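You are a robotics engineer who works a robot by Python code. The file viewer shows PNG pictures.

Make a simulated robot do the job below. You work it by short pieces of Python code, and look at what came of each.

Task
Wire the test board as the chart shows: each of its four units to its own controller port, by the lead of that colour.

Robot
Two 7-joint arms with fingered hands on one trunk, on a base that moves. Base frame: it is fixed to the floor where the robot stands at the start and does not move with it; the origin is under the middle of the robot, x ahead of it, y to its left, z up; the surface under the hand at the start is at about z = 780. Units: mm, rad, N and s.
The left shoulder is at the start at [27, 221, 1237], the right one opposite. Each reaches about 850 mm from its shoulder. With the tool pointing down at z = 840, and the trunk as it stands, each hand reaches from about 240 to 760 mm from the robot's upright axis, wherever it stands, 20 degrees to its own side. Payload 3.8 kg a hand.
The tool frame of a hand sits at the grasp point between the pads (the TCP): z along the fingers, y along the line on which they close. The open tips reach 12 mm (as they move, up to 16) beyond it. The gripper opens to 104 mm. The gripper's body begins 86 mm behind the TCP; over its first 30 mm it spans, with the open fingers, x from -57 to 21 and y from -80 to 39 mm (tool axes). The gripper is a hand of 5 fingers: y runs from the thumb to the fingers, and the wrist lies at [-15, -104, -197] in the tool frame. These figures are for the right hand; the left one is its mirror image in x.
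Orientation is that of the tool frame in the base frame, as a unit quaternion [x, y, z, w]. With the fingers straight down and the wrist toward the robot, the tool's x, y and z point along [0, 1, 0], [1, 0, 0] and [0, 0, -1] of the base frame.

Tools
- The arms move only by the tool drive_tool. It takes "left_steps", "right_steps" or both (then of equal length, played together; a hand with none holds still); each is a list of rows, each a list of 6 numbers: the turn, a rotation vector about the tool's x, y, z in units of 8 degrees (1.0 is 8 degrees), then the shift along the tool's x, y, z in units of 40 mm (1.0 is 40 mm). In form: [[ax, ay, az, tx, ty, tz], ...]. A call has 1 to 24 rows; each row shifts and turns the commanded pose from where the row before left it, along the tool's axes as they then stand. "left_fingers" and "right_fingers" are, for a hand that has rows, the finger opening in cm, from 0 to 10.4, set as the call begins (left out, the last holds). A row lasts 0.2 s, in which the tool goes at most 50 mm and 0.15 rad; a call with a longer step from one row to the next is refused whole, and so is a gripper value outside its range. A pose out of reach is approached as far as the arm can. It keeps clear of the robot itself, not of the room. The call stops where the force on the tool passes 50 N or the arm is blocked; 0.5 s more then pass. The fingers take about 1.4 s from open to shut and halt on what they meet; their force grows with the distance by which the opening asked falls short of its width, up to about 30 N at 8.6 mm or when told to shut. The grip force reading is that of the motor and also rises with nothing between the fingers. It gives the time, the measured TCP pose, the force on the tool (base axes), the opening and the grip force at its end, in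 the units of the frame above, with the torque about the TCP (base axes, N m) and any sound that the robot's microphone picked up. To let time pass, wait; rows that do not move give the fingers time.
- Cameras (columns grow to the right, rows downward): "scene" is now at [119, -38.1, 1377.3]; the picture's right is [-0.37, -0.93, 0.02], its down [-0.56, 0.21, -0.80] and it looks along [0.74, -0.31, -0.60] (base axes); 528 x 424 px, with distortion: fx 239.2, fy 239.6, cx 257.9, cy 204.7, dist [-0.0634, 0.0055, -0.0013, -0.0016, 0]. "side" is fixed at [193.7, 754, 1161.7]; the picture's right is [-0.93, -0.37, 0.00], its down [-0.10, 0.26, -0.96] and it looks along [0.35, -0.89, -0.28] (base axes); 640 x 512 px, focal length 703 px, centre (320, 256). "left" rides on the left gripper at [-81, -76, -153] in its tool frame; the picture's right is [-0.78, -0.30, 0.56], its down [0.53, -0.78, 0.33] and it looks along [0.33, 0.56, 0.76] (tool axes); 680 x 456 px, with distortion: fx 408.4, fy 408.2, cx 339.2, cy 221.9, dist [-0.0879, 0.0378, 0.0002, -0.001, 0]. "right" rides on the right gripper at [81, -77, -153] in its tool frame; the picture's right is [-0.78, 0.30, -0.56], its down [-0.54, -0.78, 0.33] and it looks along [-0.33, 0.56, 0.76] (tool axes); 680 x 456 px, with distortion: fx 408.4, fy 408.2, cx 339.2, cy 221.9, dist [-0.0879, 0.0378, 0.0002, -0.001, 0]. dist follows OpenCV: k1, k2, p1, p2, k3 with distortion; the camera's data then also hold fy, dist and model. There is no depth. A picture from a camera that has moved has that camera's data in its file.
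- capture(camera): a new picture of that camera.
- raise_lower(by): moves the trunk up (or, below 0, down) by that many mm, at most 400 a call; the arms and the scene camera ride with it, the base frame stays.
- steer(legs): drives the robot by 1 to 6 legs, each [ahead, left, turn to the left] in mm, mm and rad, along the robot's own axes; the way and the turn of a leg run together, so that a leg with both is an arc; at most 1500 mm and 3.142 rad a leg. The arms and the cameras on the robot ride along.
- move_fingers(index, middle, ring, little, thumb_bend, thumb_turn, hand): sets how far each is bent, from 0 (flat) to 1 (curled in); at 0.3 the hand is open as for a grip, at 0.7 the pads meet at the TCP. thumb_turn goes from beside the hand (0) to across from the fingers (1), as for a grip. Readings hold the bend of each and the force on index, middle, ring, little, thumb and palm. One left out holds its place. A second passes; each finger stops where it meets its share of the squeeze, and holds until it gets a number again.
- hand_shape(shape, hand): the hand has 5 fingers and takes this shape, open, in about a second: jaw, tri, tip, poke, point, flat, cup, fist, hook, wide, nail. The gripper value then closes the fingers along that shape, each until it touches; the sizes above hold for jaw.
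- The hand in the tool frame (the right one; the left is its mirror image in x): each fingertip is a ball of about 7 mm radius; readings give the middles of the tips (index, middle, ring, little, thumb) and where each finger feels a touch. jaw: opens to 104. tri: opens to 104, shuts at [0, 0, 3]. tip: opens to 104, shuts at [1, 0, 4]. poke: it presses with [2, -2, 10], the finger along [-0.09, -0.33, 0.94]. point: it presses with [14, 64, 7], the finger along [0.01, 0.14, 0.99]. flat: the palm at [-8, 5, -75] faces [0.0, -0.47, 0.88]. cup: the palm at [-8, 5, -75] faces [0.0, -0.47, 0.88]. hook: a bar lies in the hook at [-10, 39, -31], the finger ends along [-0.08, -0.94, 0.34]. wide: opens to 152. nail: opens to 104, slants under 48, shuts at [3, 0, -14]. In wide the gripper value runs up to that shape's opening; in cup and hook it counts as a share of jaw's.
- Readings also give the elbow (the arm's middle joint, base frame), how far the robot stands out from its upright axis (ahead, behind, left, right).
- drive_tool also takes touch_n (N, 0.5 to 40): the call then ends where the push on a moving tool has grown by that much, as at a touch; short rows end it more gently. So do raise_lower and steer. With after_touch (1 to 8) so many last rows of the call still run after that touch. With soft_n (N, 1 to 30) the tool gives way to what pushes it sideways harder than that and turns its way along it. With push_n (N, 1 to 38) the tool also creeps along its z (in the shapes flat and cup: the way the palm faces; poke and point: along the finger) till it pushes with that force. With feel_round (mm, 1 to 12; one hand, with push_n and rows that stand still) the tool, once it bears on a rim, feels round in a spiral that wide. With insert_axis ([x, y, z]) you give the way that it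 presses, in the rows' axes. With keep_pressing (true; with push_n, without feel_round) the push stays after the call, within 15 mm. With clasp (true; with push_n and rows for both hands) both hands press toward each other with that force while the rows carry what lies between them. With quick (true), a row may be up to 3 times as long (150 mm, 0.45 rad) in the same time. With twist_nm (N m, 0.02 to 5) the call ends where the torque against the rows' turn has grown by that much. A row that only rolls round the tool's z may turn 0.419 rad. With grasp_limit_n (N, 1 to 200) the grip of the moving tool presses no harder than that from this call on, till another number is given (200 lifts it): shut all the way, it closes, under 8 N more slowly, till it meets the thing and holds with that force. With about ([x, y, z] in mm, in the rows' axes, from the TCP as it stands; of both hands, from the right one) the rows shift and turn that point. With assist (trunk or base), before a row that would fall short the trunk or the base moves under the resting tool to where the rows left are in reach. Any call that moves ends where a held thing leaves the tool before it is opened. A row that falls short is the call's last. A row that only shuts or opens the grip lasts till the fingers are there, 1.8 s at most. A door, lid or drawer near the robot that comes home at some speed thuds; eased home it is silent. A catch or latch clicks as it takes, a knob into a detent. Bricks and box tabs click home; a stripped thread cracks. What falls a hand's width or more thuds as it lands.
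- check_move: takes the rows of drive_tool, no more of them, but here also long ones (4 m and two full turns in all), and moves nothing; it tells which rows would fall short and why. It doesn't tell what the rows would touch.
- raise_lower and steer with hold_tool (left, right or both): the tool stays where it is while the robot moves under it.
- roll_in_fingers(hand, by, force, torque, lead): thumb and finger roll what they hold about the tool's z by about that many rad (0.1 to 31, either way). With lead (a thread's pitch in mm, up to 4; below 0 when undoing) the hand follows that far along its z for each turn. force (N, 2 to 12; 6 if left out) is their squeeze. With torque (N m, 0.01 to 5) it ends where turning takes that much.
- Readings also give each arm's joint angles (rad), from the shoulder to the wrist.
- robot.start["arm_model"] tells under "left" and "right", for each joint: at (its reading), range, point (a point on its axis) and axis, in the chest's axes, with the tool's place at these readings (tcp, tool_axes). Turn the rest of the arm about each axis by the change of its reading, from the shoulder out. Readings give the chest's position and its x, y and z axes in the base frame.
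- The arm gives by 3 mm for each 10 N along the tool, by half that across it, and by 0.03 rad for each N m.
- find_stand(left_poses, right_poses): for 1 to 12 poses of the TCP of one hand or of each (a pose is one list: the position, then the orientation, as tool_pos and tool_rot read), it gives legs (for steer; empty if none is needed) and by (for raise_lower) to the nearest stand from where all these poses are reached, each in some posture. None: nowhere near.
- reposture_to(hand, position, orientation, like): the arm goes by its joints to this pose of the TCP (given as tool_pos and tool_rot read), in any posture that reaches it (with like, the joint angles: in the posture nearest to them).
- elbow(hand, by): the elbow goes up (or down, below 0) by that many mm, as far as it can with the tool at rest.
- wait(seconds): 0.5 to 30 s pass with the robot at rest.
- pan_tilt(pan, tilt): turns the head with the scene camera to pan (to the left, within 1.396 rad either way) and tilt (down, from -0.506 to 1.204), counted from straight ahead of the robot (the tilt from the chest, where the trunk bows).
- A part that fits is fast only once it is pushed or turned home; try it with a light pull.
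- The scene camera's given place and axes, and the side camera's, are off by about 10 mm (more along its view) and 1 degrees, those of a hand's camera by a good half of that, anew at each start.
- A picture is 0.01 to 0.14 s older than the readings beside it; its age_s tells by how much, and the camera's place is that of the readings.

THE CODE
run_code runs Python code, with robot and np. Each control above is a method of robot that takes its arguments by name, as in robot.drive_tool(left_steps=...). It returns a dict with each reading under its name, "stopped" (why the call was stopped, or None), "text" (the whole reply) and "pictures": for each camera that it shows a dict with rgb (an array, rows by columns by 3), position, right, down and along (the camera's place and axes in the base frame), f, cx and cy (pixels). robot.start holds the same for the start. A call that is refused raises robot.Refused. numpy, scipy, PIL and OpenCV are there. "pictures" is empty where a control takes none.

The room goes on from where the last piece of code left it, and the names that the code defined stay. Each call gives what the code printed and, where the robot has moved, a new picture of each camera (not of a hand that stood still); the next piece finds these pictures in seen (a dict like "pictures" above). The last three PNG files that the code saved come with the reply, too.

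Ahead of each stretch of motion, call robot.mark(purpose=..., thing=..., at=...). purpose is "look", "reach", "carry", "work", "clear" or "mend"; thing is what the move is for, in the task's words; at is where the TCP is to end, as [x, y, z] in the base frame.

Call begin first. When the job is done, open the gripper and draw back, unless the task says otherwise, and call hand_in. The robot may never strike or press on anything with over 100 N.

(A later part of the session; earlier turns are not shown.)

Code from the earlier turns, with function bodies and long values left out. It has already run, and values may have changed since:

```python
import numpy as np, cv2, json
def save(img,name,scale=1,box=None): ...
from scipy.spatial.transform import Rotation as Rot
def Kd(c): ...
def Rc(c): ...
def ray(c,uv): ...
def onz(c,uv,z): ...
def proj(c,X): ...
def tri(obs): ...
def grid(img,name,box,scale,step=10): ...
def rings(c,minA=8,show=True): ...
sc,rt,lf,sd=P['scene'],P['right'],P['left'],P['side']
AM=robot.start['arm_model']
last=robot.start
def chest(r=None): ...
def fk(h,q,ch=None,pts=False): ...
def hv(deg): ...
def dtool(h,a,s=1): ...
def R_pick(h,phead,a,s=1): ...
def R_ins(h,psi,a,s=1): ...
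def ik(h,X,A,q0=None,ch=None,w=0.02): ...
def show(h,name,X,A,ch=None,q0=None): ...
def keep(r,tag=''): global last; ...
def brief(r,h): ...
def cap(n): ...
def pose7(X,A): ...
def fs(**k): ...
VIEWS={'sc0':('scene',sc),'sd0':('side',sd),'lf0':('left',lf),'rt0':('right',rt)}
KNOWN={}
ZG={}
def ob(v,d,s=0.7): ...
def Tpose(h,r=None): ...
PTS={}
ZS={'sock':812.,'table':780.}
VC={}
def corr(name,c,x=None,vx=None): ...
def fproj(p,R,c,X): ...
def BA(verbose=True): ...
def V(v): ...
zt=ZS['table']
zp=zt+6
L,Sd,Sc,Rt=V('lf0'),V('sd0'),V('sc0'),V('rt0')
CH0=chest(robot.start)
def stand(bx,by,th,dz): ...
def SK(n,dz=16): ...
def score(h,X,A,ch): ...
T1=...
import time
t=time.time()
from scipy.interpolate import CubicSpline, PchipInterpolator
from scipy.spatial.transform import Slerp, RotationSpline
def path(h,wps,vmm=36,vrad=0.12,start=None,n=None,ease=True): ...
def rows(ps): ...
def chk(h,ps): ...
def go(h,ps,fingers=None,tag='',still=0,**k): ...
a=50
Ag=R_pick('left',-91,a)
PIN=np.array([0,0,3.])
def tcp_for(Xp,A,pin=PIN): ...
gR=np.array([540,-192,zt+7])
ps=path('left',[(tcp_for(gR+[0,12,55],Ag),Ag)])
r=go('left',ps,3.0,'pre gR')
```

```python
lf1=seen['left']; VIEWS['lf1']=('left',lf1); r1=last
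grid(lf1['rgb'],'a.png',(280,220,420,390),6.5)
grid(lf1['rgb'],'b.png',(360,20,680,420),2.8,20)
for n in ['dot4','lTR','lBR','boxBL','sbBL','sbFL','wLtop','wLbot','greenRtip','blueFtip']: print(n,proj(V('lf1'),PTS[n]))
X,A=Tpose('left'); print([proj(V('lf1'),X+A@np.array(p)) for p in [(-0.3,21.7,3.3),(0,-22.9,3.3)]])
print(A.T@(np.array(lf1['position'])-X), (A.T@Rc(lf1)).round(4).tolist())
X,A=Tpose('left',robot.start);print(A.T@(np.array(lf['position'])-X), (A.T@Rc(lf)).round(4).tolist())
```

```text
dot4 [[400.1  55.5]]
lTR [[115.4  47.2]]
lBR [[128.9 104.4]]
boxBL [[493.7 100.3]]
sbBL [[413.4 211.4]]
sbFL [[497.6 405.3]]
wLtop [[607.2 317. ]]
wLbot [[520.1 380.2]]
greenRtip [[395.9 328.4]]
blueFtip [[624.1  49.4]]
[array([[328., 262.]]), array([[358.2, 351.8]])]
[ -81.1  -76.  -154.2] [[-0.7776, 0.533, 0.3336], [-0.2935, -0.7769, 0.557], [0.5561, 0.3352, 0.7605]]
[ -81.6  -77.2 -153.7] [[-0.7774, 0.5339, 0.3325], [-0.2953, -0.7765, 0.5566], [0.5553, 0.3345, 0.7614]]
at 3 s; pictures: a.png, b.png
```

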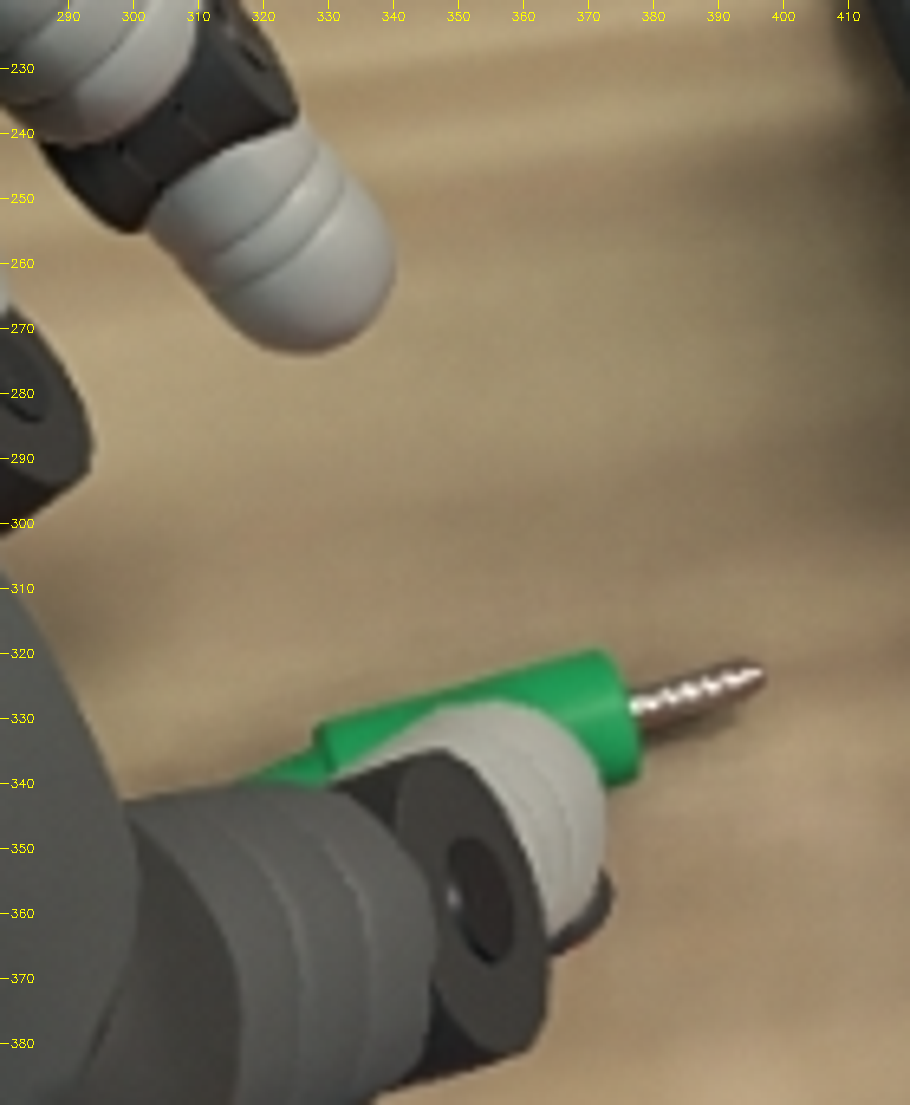

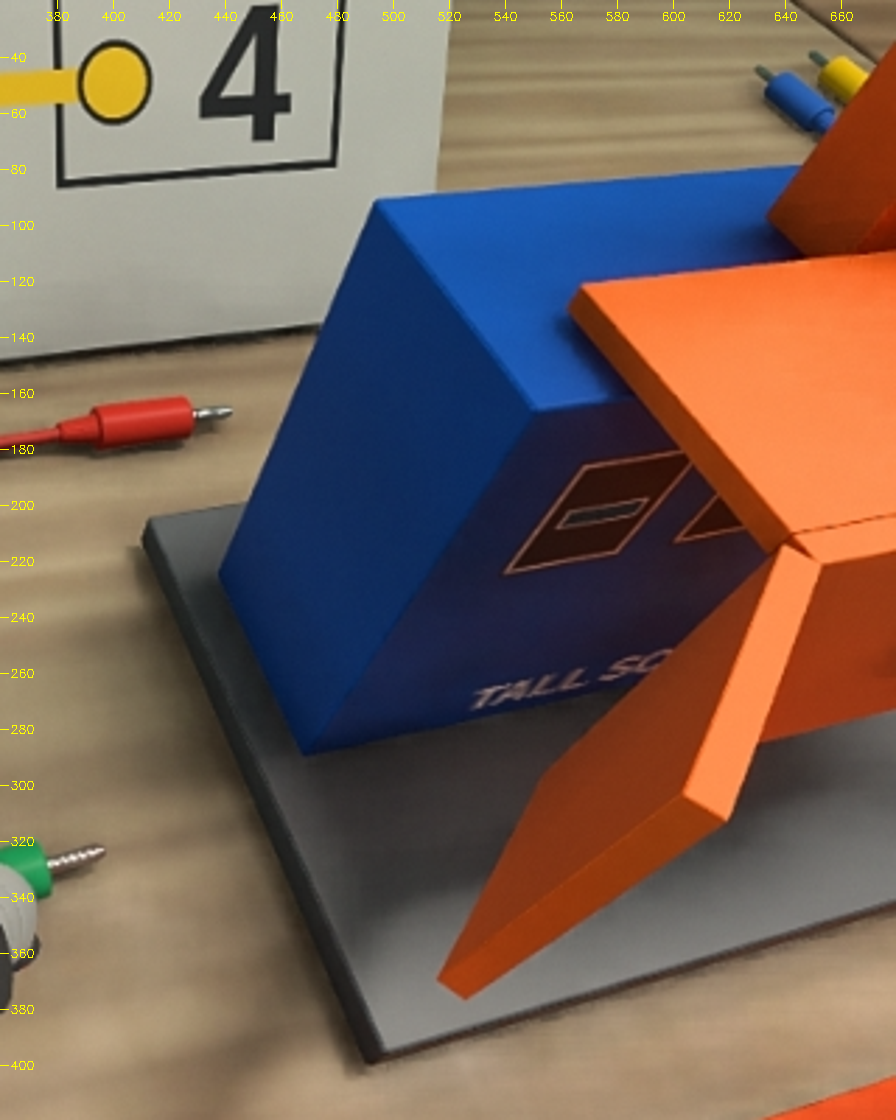

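```python
ob('lf1',{'dot4':(400.3,49),'boxBL':(493.5,91.2),'sbBL':(412.5,205),'sbFL':(496.5,396),'wLtop':(611,308),'wLbot':(520.5,373),'greenRtip':(397.3,323.3),'blueFtip':(630,43.5),'yelFtip':(649.5,38.5),'gRf':(375.5,329.3),'redRf':(427.5,167.8),'redRb':(394,172)},0.8)
ob('lf0',{'gRf':(667,258),'redRf':(674.5,122.5),'redRb':(646,136)},1.0); ob('rt0',{'gRf':(161,78.5)},1.0)
for k in ['gRf','redRf','redRb']: ZG[k]=('table',6)
X,A=Tpose('left',r1)
KNOWN['Lidx1']=X+A@np.array([-0.5,22,3.2]); KNOWN['Lthb1']=X+A@np.array([0,-22.7,3.2])
ob('lf1',{'Lidx1':(326.2,259.8),'Lthb1':(355.2,345)},1.0)
BA()
zt=ZS['table']; zp=zt+6
for n in ['greenRtip','gRf','p1','cells','camera','redRf','Lidx1','Lthb1']: print(n,PTS[n])
print(KNOWN['Lidx1'],KNOWN['Lthb1'])
L1=V('lf1'); print('back',onz(L1,(331,341),zp),'edges',onz(L1,(371,319.5),zp),onz(L1,(377,339.5),zp))
```

```text
sc0 rms 0.36 []
sd0 rms 0.39 [('ch2BR', [0.0, 2.0])]
lf0 rms 0.30 []
rt0 rms 0.30 []
lf1 rms 0.28 []
{'scene': [-0.27, 0.02, -0.72, 10.49, -1.45, 9.47], 'side': [0.81, -0.42, 0.39, -0.32, -0.91, -7.3], 'left': [-0.03, -0.13, 0.4, 2.28, 2.02, 9.67], 'right': [-0.19, 0.26, -0.32, -1.53, -2.11, 1.9]} {'sock': np.float64(819.486015012898), 'table': np.float64(780.6652734266919)}
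greenRtip [ 538.8 -219.6  786.7]
gRf [ 539.4 -206.2  786.7]
p1 [ 387.8 -246.8  819.5]
cells [401.2 -96.9 819.5]
camera [ 363.6 -510.1  819.5]
redRf [ 646.3 -291.9  786.6]
Lidx1 [ 560.3 -182.1  840.1]
Lthb1 [ 517.2 -180.9  840.5]
[ 560.8 -182.7  840.6] [ 516.2 -181.2  840.2]
back [ 540.3 -180.4  786.7] edges [ 545.4 -206.1  786.7] [ 533.4 -205.   786.7]
at 3 s; pictures: none, as the robot has not moved
```

```python
Ag=R_pick('left',-92,a)
tg=np.array([540,-191.8,zt+7])
ps=path('left',[(tcp_for(tg+[0,0,10],Ag),Ag)],vmm=22)
r=go('left',ps,None,'down gR')
ps=path('left',[(tcp_for(tg+[0,0,-3],Ag),Ag)],vmm=2.5,ease=False)
r=go('left',ps,None,'touch gR',touch_n=2.5)
brief(r,'left')
X,A=Tpose('left'); print([X+A@np.array(r['left_fingertips'][i]) for i in (0,4)])
grid(robot.capture(camera='left')['pictures']['left']['rgb'],'a.png',(270,220,430,390),6)
```

```text
down gR t 4.3 stopped: None | pos [ 539.3 -189.6  799.7] err [-0.8  0.3 -0.3] rot err deg 0.56 F [-0.3, -0.1, 1.0] w 32.0 grip 0.0
["left joints allow a turn about the tool's z of: [0.349, -0.698]"]
touch gR t 6.2 stopped: stopped in row 6 (left hand): the force on the tool changed by as much as was asked; the commanded pose now lies on the row's line, as far along as the tool got | pos [ 540.  -190.2  791.2] err [-0.1 -0.3  4.2] rot err deg 0.49 F [1.0, 0.1, 0.3] w 27.2 grip 7.5
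["left joints allow a turn about the tool's z of: [0.349, -0.873]", "stopped in row 6 (left hand): the force on the tool changed by as much as was asked; the commanded pose now lies on the row's line, as far along as the tool got"]
t 6.2 stopped stopped in row 6 (left hand): the force on the tool changed by as much as was asked; the commanded pose now lies on the row's line, as far along as the tool got
  tool_pos [540.0, -190.2, 791.2]
  ft_force [1.0, 0.1, 0.3]
  gripper_width 27.2
  finger_force 7.5
  finger forces [0.0, 0.0, 0.0, 0.0, 0.0, 0.0]
  bend [0.65, 0.95, 0.97, 0.98, 0.62, 1.0]
  fingertips [[-0.7, 15.3, 1.2], [8.6, -3.6, -49.7], [24.9, -6.7, -57.0], [36.1, -8.7, -64.1], [-1.2, -13.0, 2.2]]
  joint angles [0.773, -0.033, -1.152, 0.935, 0.394, -0.463, 1.271]
  elbow [225.5, 183.5, 1024.1]
[array([ 555.3, -192. ,  790.6]), array([ 526.9, -192.2,  790.4])]
at 6 s; pictures: scene, left, side, a.png
```

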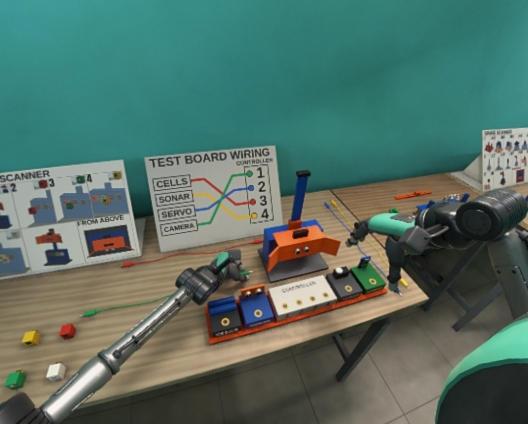

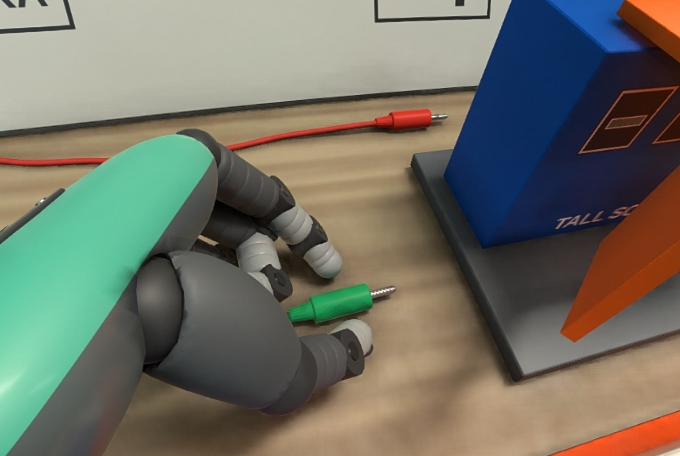

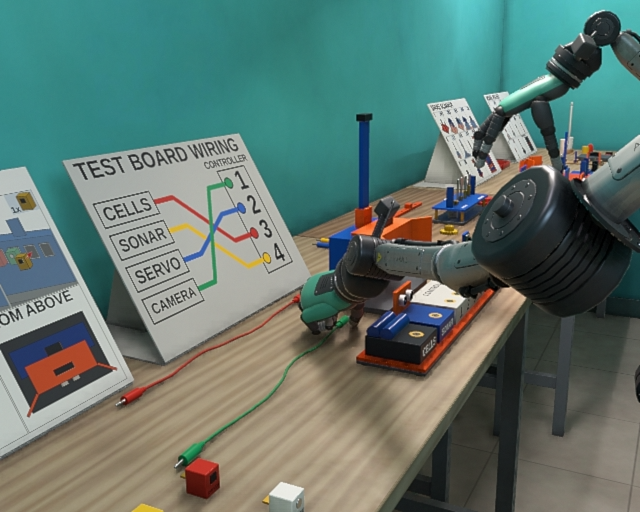

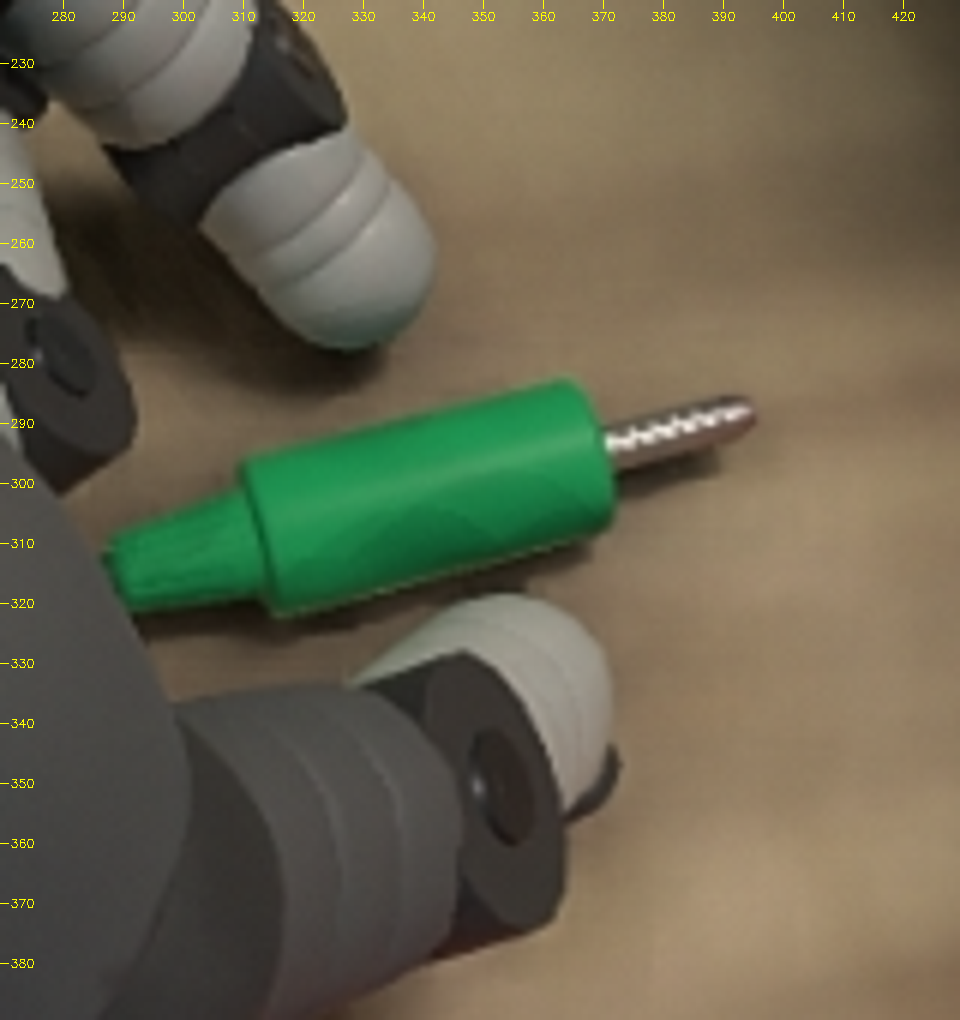

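```python
lf2=seen['left']
r=keep(robot.wait(seconds=0.5),'w'); brief(r,'left'); print(r['left_torque'])
lf2=cap('left'); VIEWS['lf2']=('left',lf2); r2=r
X,A=Tpose('left'); print([X+A@np.array(r['left_fingertips'][i]) for i in (0,4)])
grid(lf2['rgb'],'a.png',(270,220,430,390),5)
grid(lf2['rgb'],'b.png',(360,0,680,400),2.8,20)
```

```text
t 6.7 stopped None
  tool_pos [541.7, -187.8, 791.9]
  ft_force [0.1, -1.1, 1.5]
  gripper_width 26.4
  finger_force 0.0
  finger forces [0.1, 0.1, 0.0, 0.0, 1.0, 0.0]
  bend [0.58, 0.94, 0.96, 0.97, 0.6, 1.0]
  fingertips [[0.2, 22.6, 4.3], [8.2, -3.1, -49.0], [25.1, -7.0, -55.8], [36.9, -8.0, -61.2], [0.1, -21.9, 2.9]]
  joint angles [0.773, -0.03, -1.15, 0.942, 0.394, -0.464, 1.271]
  elbow [226.3, 184.1, 1022.3]
[-0.01, 0.03, -0.03]
[array([ 564.2, -191.1,  788.4]), array([ 519.7, -188.9,  789.7])]
at 7 s; pictures: scene, side, a.png, b.png
```

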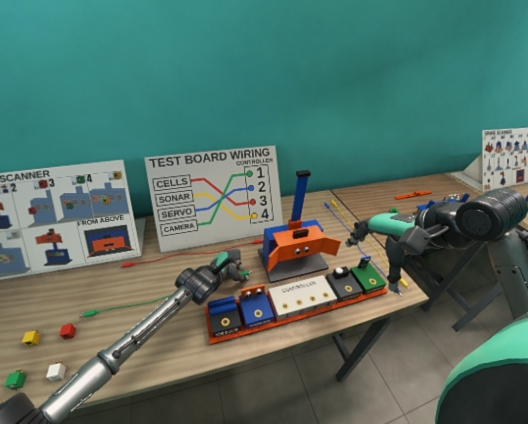

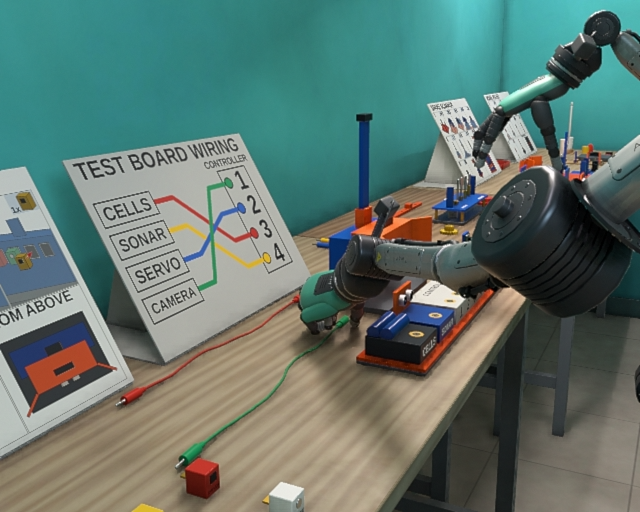

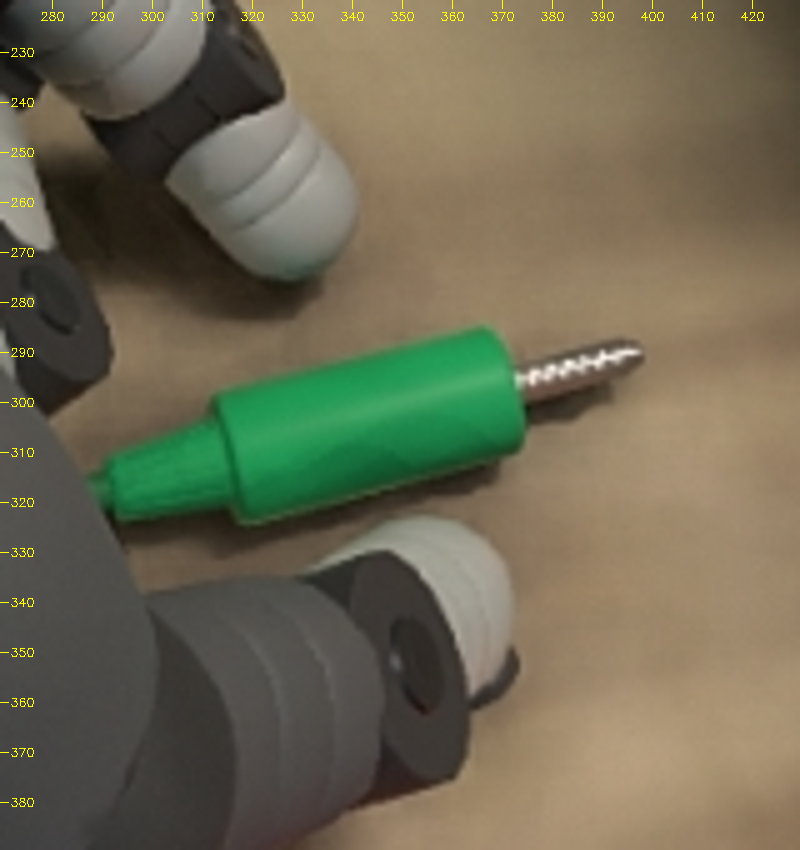

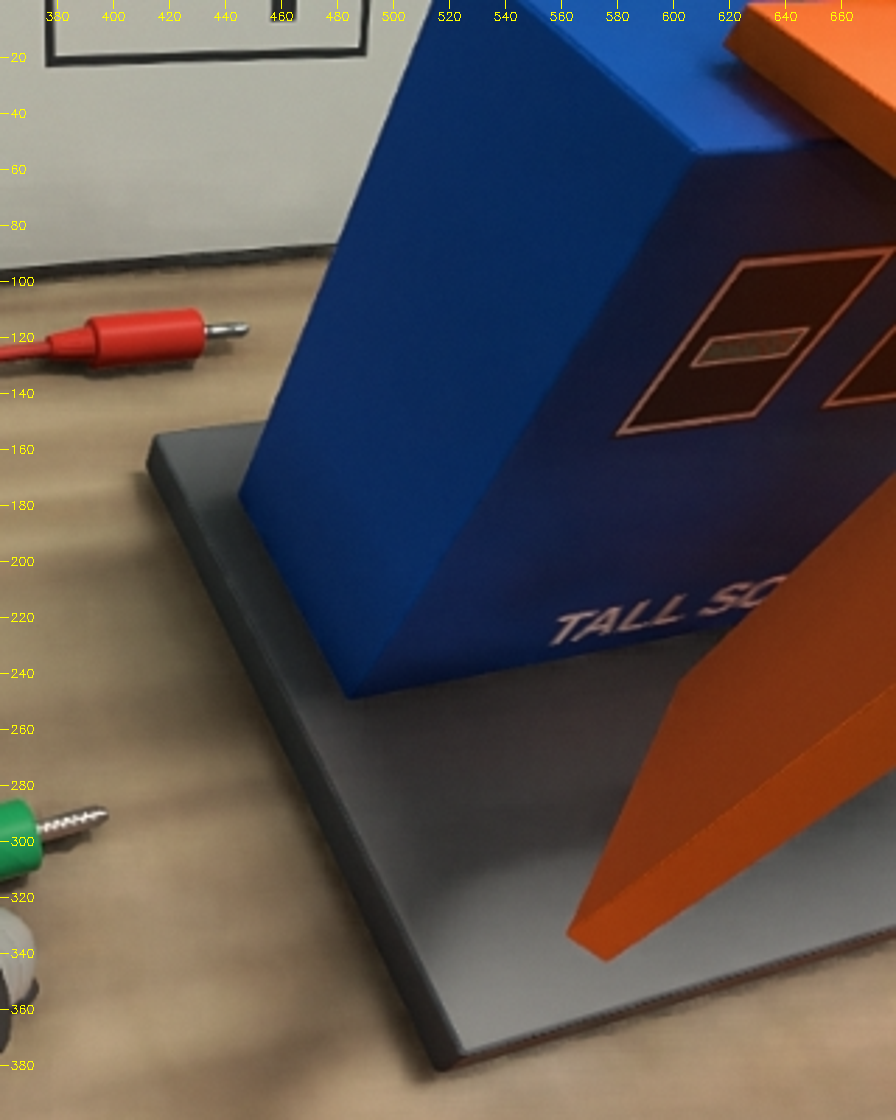

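```python
print([l for l in last['text'].split('\n') if 'touch' in l], [k for k in last if 'touch' in k])
ob('lf2',{'sbBL':(415,155.3),'sbFL':(524,377),'wLbot':(569.5,338.5),'greenRtip':(398.5,290.3),'gRf':(372,297.3),'redRf':(432,118.5),'redRb':(393,121.5)},0.8)
X,A=Tpose('left',r2)
KNOWN['Lidx2']=X+A@np.array([0,21.5,3.3]); KNOWN['Lthb2']=X+A@np.array([0,-20.8,3.2])
ob('lf2',{'Lidx2':(327.2,261.7),'Lthb2':(354.7,340.5)},1.0)
BA(); zt=ZS['table']; zp=zt+6
print(PTS['gRf'],PTS['greenRtip'],onz(V('lf2'),(316,311),zp))
ps=path('left',[(np.array([540.3,-189.5,790.8]),Ag)],n=2)
robot.mark(purpose='reach',thing='green lead, right plug',at=[540.3,-189.5,790.8])
r=go('left',ps,0.0,'close gR',still=3,grasp_limit_n=20)
brief(r,'left'); print([l for l in last['text'].split('\n') if 'touch' in l])
grid(cap('left')['rgb'],'a.png',(270,220,430,390),5)
```

```text
['left_touch: [-, -, -, -, [5.0, -23.7, 11.7]]'] ['left_touch']
sc0 rms 0.37 []
sd0 rms 0.40 [('ch2BR', [-0.0, 2.1])]
lf0 rms 0.31 []
rt0 rms 0.33 []
lf1 rms 0.29 []
lf2 rms 0.31 []
{'scene': [-0.26, -0.04, -0.71, 10.48, -1.43, 9.19], 'side': [0.84, -0.46, 0.42, 0.03, -0.63, -8.12], 'left': [0.0, -0.13, 0.41, 1.13, 2.56, 9.29], 'right': [-0.15, 0.24, -0.33, -1.74, -2.48, 1.7]} {'sock': np.float64(819.7297855203906), 'table': np.float64(780.990514792647)}
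[ 539.3 -205.4  787. ] [ 538.8 -218.6  787. ] [ 540.2 -179.3  787. ]
close gR t 8.2 stopped: None | pos [ 538.5 -191.2  792.3] err [-1.8 -1.7  1.5] rot err deg 0.16 F [-0.3, -0.7, 3.2] w 4.1 grip 20.3
["left joints allow a turn about the tool's z of: [0.873, -0.873]"]
t 8.2 stopped None
  tool_pos [538.5, -191.2, 792.3]
  ft_force [-0.3, -0.7, 3.2]
  gripper_width 4.1
  finger_force 20.3
  finger forces [18.0, 0.0, 0.0, 0.1, 18.1, 0.0]
  bend [0.69, 0.95, 0.97, 0.98, 0.67, 1.0]
  fingertips [[-1.7, 7.7, 3.4], [7.8, -3.6, -50.6], [24.3, -7.3, -57.6], [35.9, -8.1, -64.0], [-1.0, -11.0, 3.0]]
  joint angles [0.801, -0.026, -1.204, 0.935, 0.401, -0.454, 1.314]
  elbow [231.6, 189.0, 1028.9]
['left_touch: [[-0.3, 3.7, 5.2], -, -, -, [-0.4, -6.8, 5.2]]']
at 8 s; pictures: scene, left, side, a.png
```

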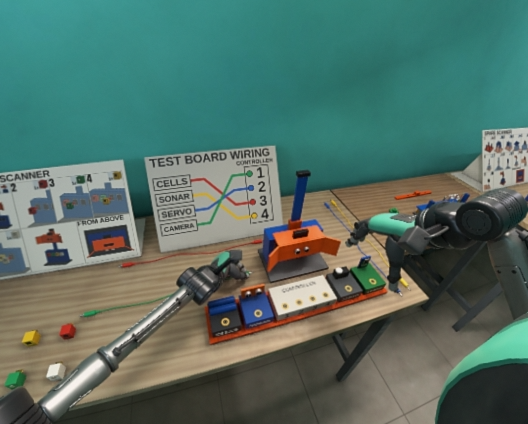

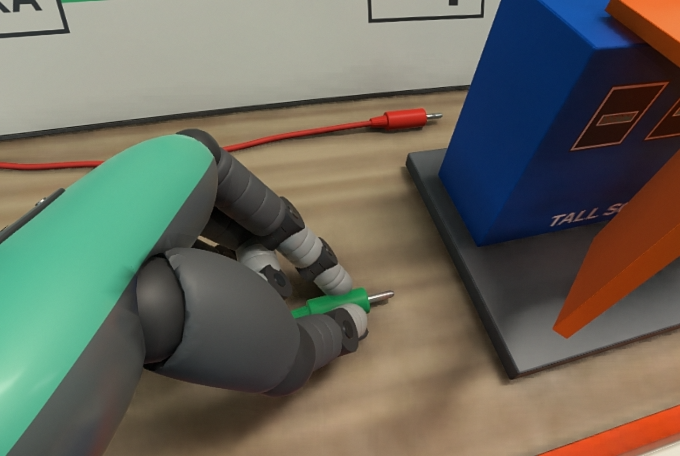

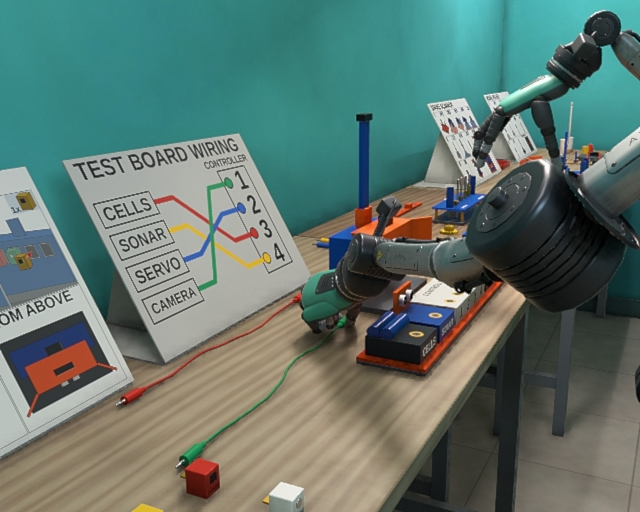

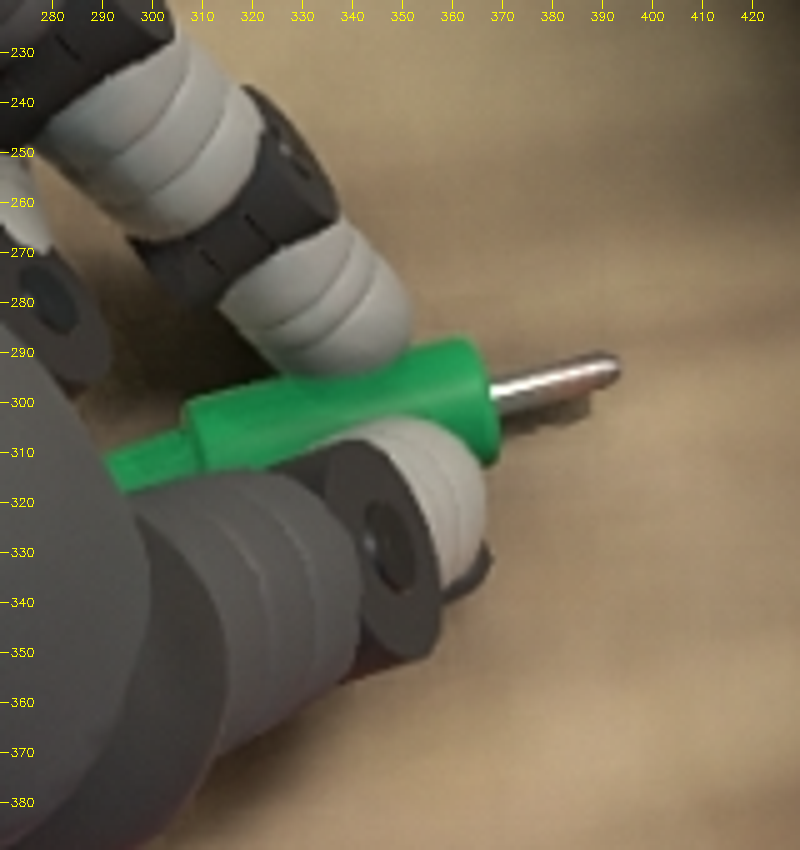

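```python
held0=cap('left')
X,A=Tpose('left')
PINL=np.array([1.0,-1.6,5.8])   # plug axis point at the pinch, tool frame
Ai=R_ins('left',-70,a)
def mix(A,B,t): return Slerp([0,1],Rot.from_matrix([A,B]))(t).as_matrix()
hov=PTS['p1']+[0,0,27+14]
wps=[(X+[0,3,25],A),(np.array([500,-170,890.]),mix(A,Ai,0.25)),(np.array([420,-210,905.]),mix(A,Ai,0.75)),(tcp_for(hov,Ai,PINL),Ai)]
ps=path('left',wps,vmm=24,vrad=0.11)
chk('left',ps)
robot.mark(purpose='carry',thing='green lead, plug to controller port 1',at=tcp_for(hov,Ai,PINL).tolist())
r=go('left',ps,None,'carry gR')
brief(r,'left'); print(r.get('left_touch'))
grid(cap('left')['rgb'],'a.png',(280,210,480,390),5)
```

```text
20 rows: every row is in reach
left fingertips at the last pose, as now bent (base frame): [[390.0, -256.0, 858.0], [352.0, -257.0, 900.0], [355.0, -253.0, 917.0], [358.0, -251.0, 930.0], [382.0, -239.0, 859.0]]
carry gR t 9.2 stopped: stopped in row 3 (left hand): the held thing left the tool; the commanded pose is now the measured one | pos [ 538.3 -186.7  815.3] err [154.5  62.7 -48.4] rot err deg 106.06 F [-0.8, -0.3, 0.0] w 0.0 grip 16.8
["left joints allow a turn about the tool's z of: [1.047, -1.047]", 'stopped in row 3 (left hand): the held thing left the tool; the commanded pose is now the measured one']
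t 9.2 stopped stopped in row 3 (left hand): the held thing left the tool; the commanded pose is now the measured one
  tool_pos [538.3, -186.7, 815.3]
  ft_force [-0.8, -0.3, 0.0]
  gripper_width 0.0
  finger_force 16.8
  finger forces [0.0, 0.1, 0.0, 0.0, 0.0, 0.0]
  bend [0.68, 0.93, 0.95, 0.96, 0.7, 1.0]
  fingertips [[-2.2, 4.7, 4.1], [7.4, -3.4, -47.8], [25.1, -6.3, -56.2], [35.9, -8.6, -61.9], [0.1, -7.0, 4.5]]
  joint angles [0.822, 0.028, -1.216, 1.061, 0.386, -0.541, 1.339]
  elbow [235.1, 203.1, 1034.4]
None
at 9 s; pictures: scene, left, side, a.png
```

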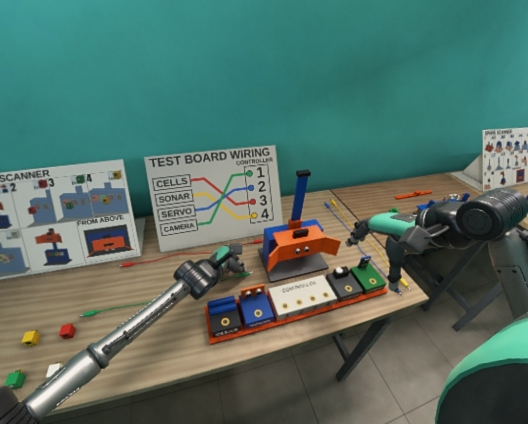

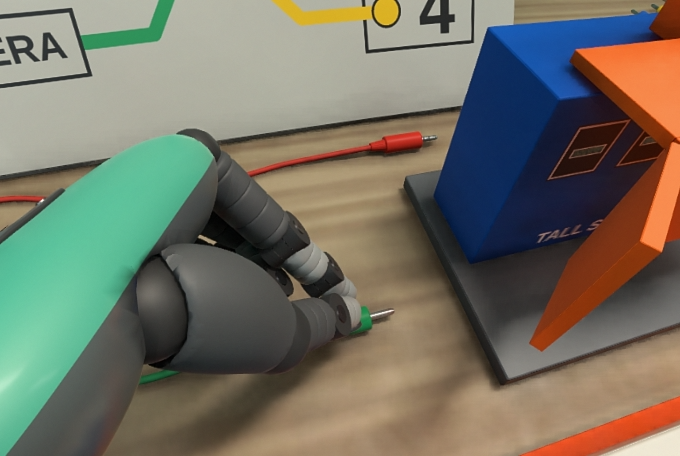

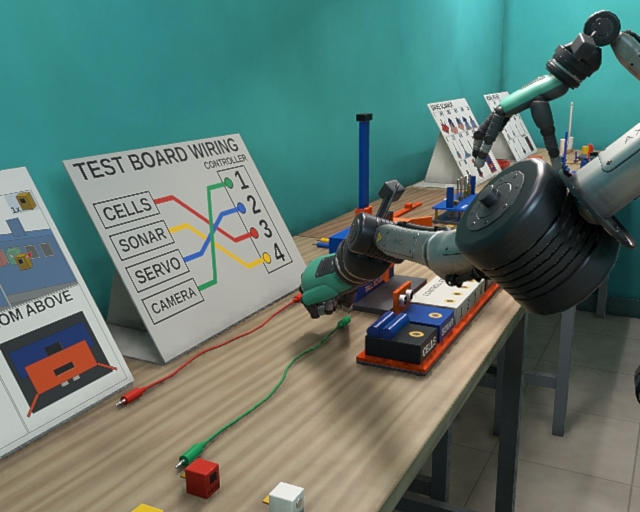

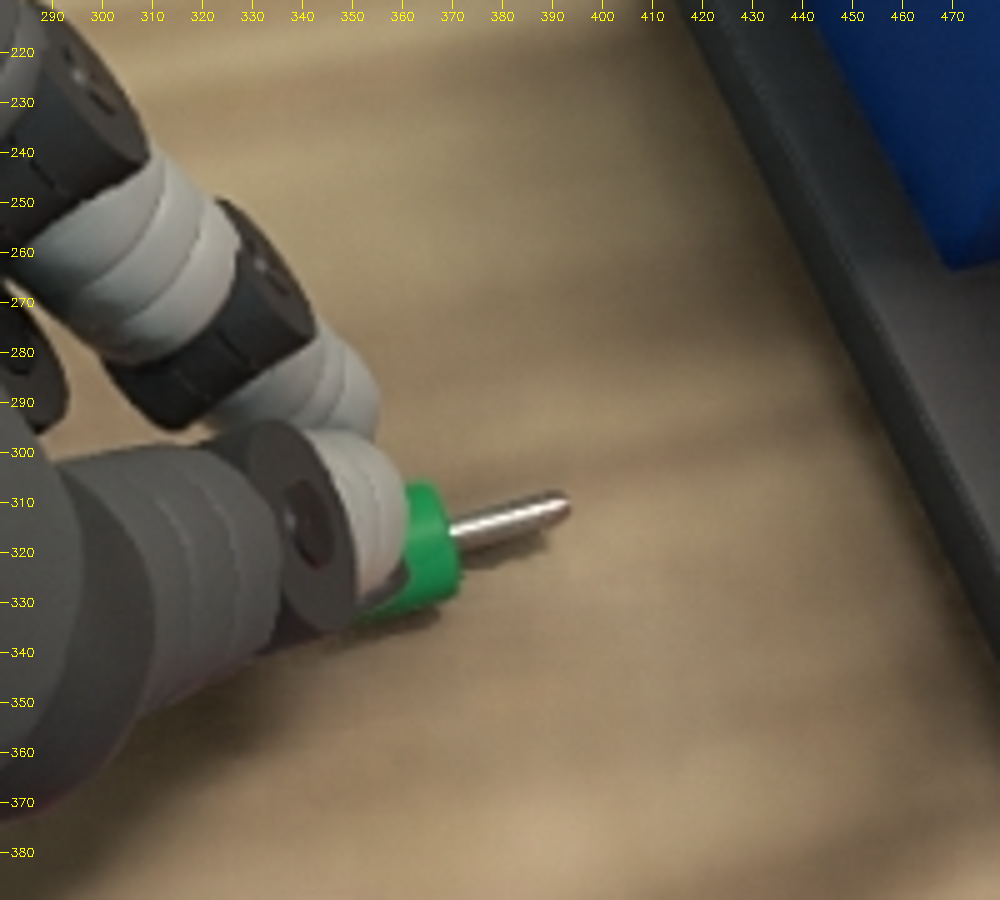

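```python
lf3=cap('left'); r3=last
robot.mark(purpose='mend',thing='green lead, right plug',at=[540,-190,800])
r=keep(robot.hand_shape(shape='nail',hand='left'),'nailL'); brief(r,'left')
c=cap('left'); save(c['rgb'],'a.png',1.5)
grid(cap('side')['rgb'],'b.png',(280,230,420,350),7)
```

```text
t 11.7 stopped None
  tool_pos [536.9, -187.6, 813.4]
  ft_force [0.2, 0.6, -1.1]
  gripper_width 95.2
  finger_force 0.0
  finger forces [0.0, 0.0, 0.0, 0.0, 0.0, 0.0]
  bend [0.34, 0.93, 0.97, 0.97, 0.33, 0.98]
  fingertips [[0.3, 51.8, 4.0], [8.6, -4.6, -48.6], [24.7, -6.6, -58.7], [36.4, -8.6, -63.5], [-0.3, -53.9, 2.5]]
  joint angles [0.82, 0.028, -1.215, 1.059, 0.386, -0.541, 1.339]
  elbow [234.2, 199.7, 1030.8]
at 13 s; pictures: scene, left, side, a.png, b.png
```

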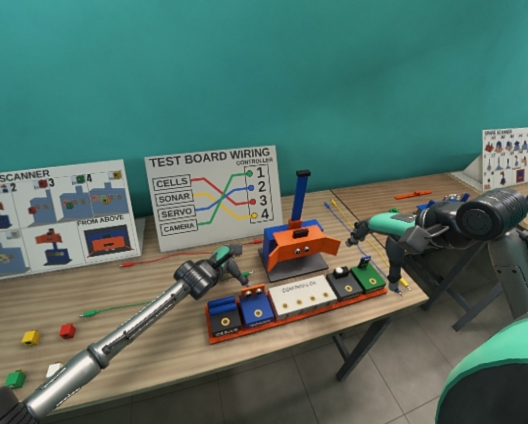

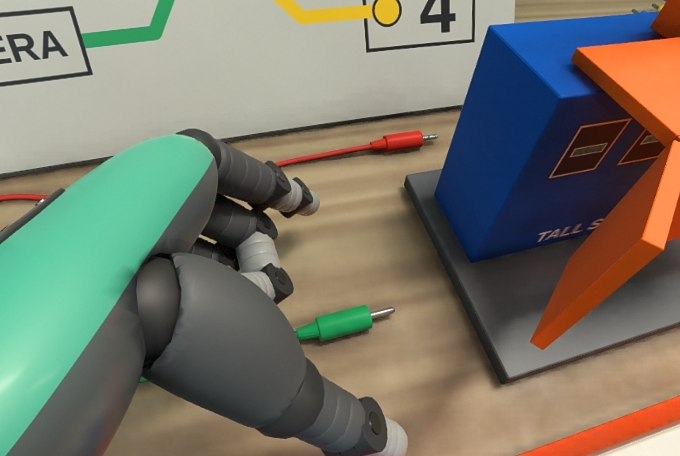

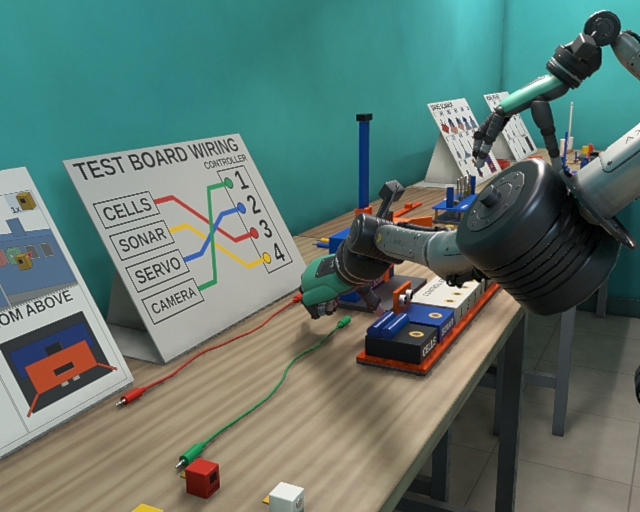

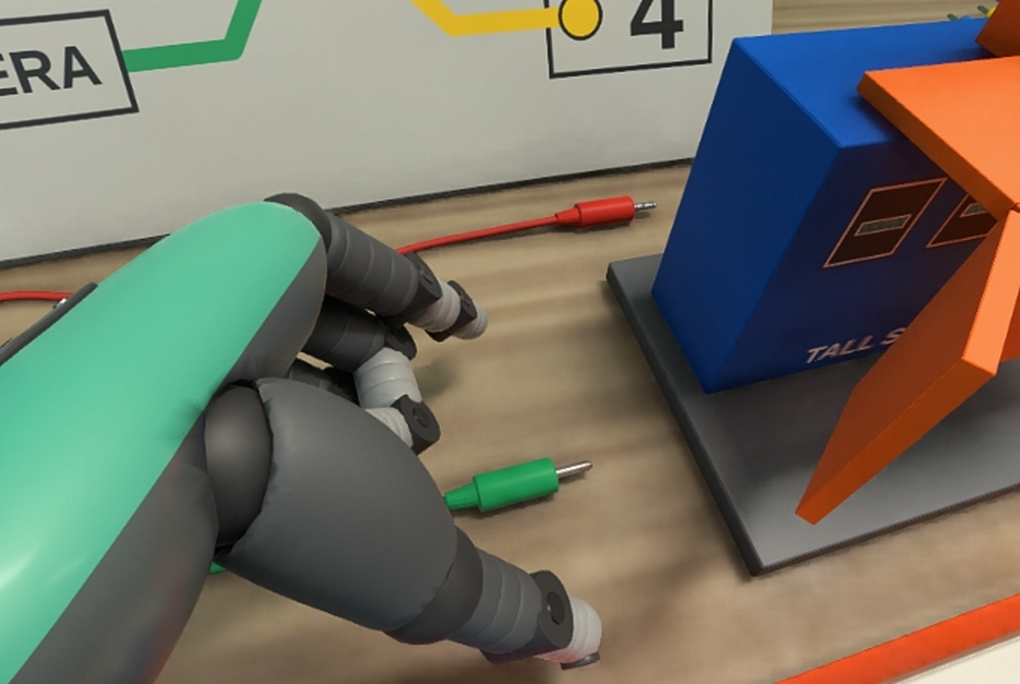

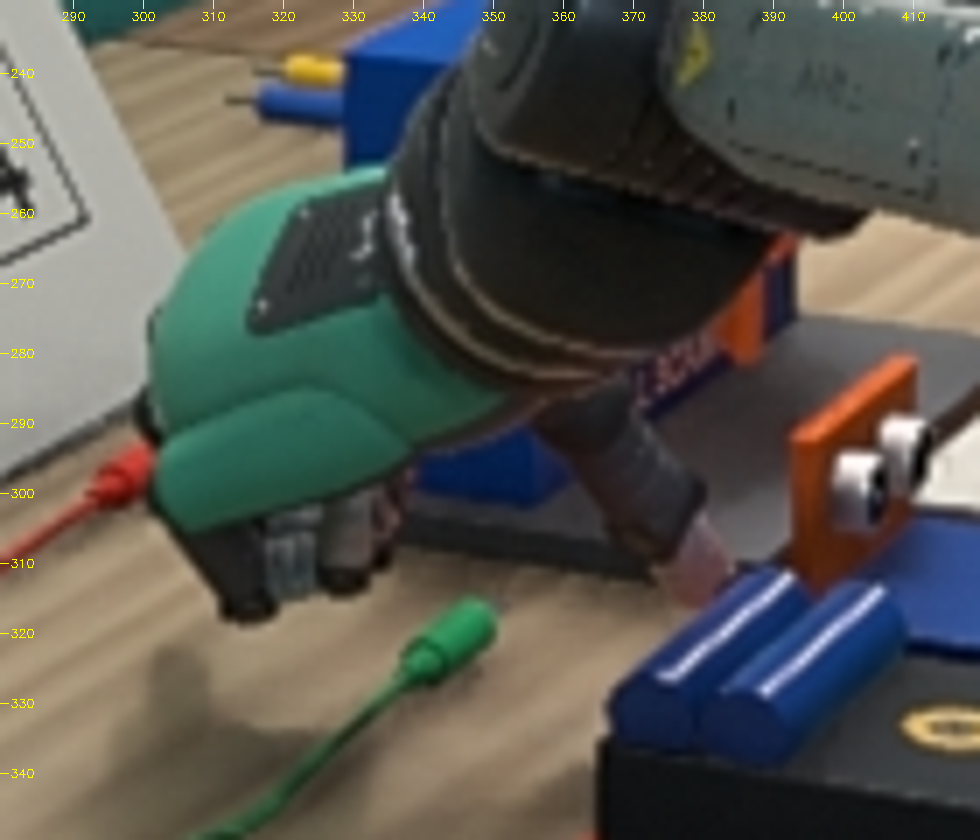

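```python
c=cap('left'); Lc=corr('left',c)
print(onz(Lc,(370,317),zp),onz(Lc,(320.5,329),zp),onz(Lc,(394.5,310),zp))
a=65
Ag=R_pick('left',-92,a)
PN=np.array([-2,0,-10.])
tg=np.array([539,-191,zt+7])
ps=path('left',[(tcp_for(tg+[0,0,22],Ag,PN),Ag)],n=5)
chk('left',ps)
r=go('left',ps,2.4,'pre gR nail',still=1)
brief(r,'left')
lf4=cap('left'); grid(lf4['rgb'],'a.png',(230,190,430,390),5)
grid(cap('side')['rgb'],'b.png',(280,230,420,350),7)
```

```text
[ 536.5 -205.1  787. ] [ 538.8 -180.   787. ] [ 535.8 -218.2  787. ]
5 rows: every row is in reach
left fingertips at the last pose, as now bent (base frame): [[597.0, -197.0, 798.0], [537.0, -165.0, 841.0], [535.0, -147.0, 841.0], [533.0, -134.0, 842.0], [481.0, -193.0, 799.0]]
pre gR nail t 16.5 stopped: None | pos [ 539.4 -192.9  800.6] err [0.5 0.5 0.5] rot err deg 0.44 F [-0.5, 0.0, 0.6] w 27.5 grip 0.0
["left joints allow a turn about the tool's z of: [0.524, -0.524]"]
t 16.5 stopped None
  tool_pos [539.4, -192.9, 800.6]
  ft_force [-0.5, 0.0, 0.6]
  gripper_width 27.5
  finger_force 0.0
  finger forces [0.1, 0.0, 0.1, 0.1, 0.0, 0.0]
  bend [0.71, 0.93, 0.95, 0.96, 0.5, 1.0]
  fingertips [[-2.2, 20.0, -14.4], [8.6, -4.6, -48.6], [25.0, -7.3, -56.0], [36.0, -8.7, -62.0], [-2.0, -23.4, -14.8]]
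  joint angles [0.92, -0.101, -1.321, 0.918, 0.347, -0.728, 1.377]
  elbow [248.9, 160.9, 1055.5]
at 16 s; pictures: scene, left, side, a.png, b.png
```

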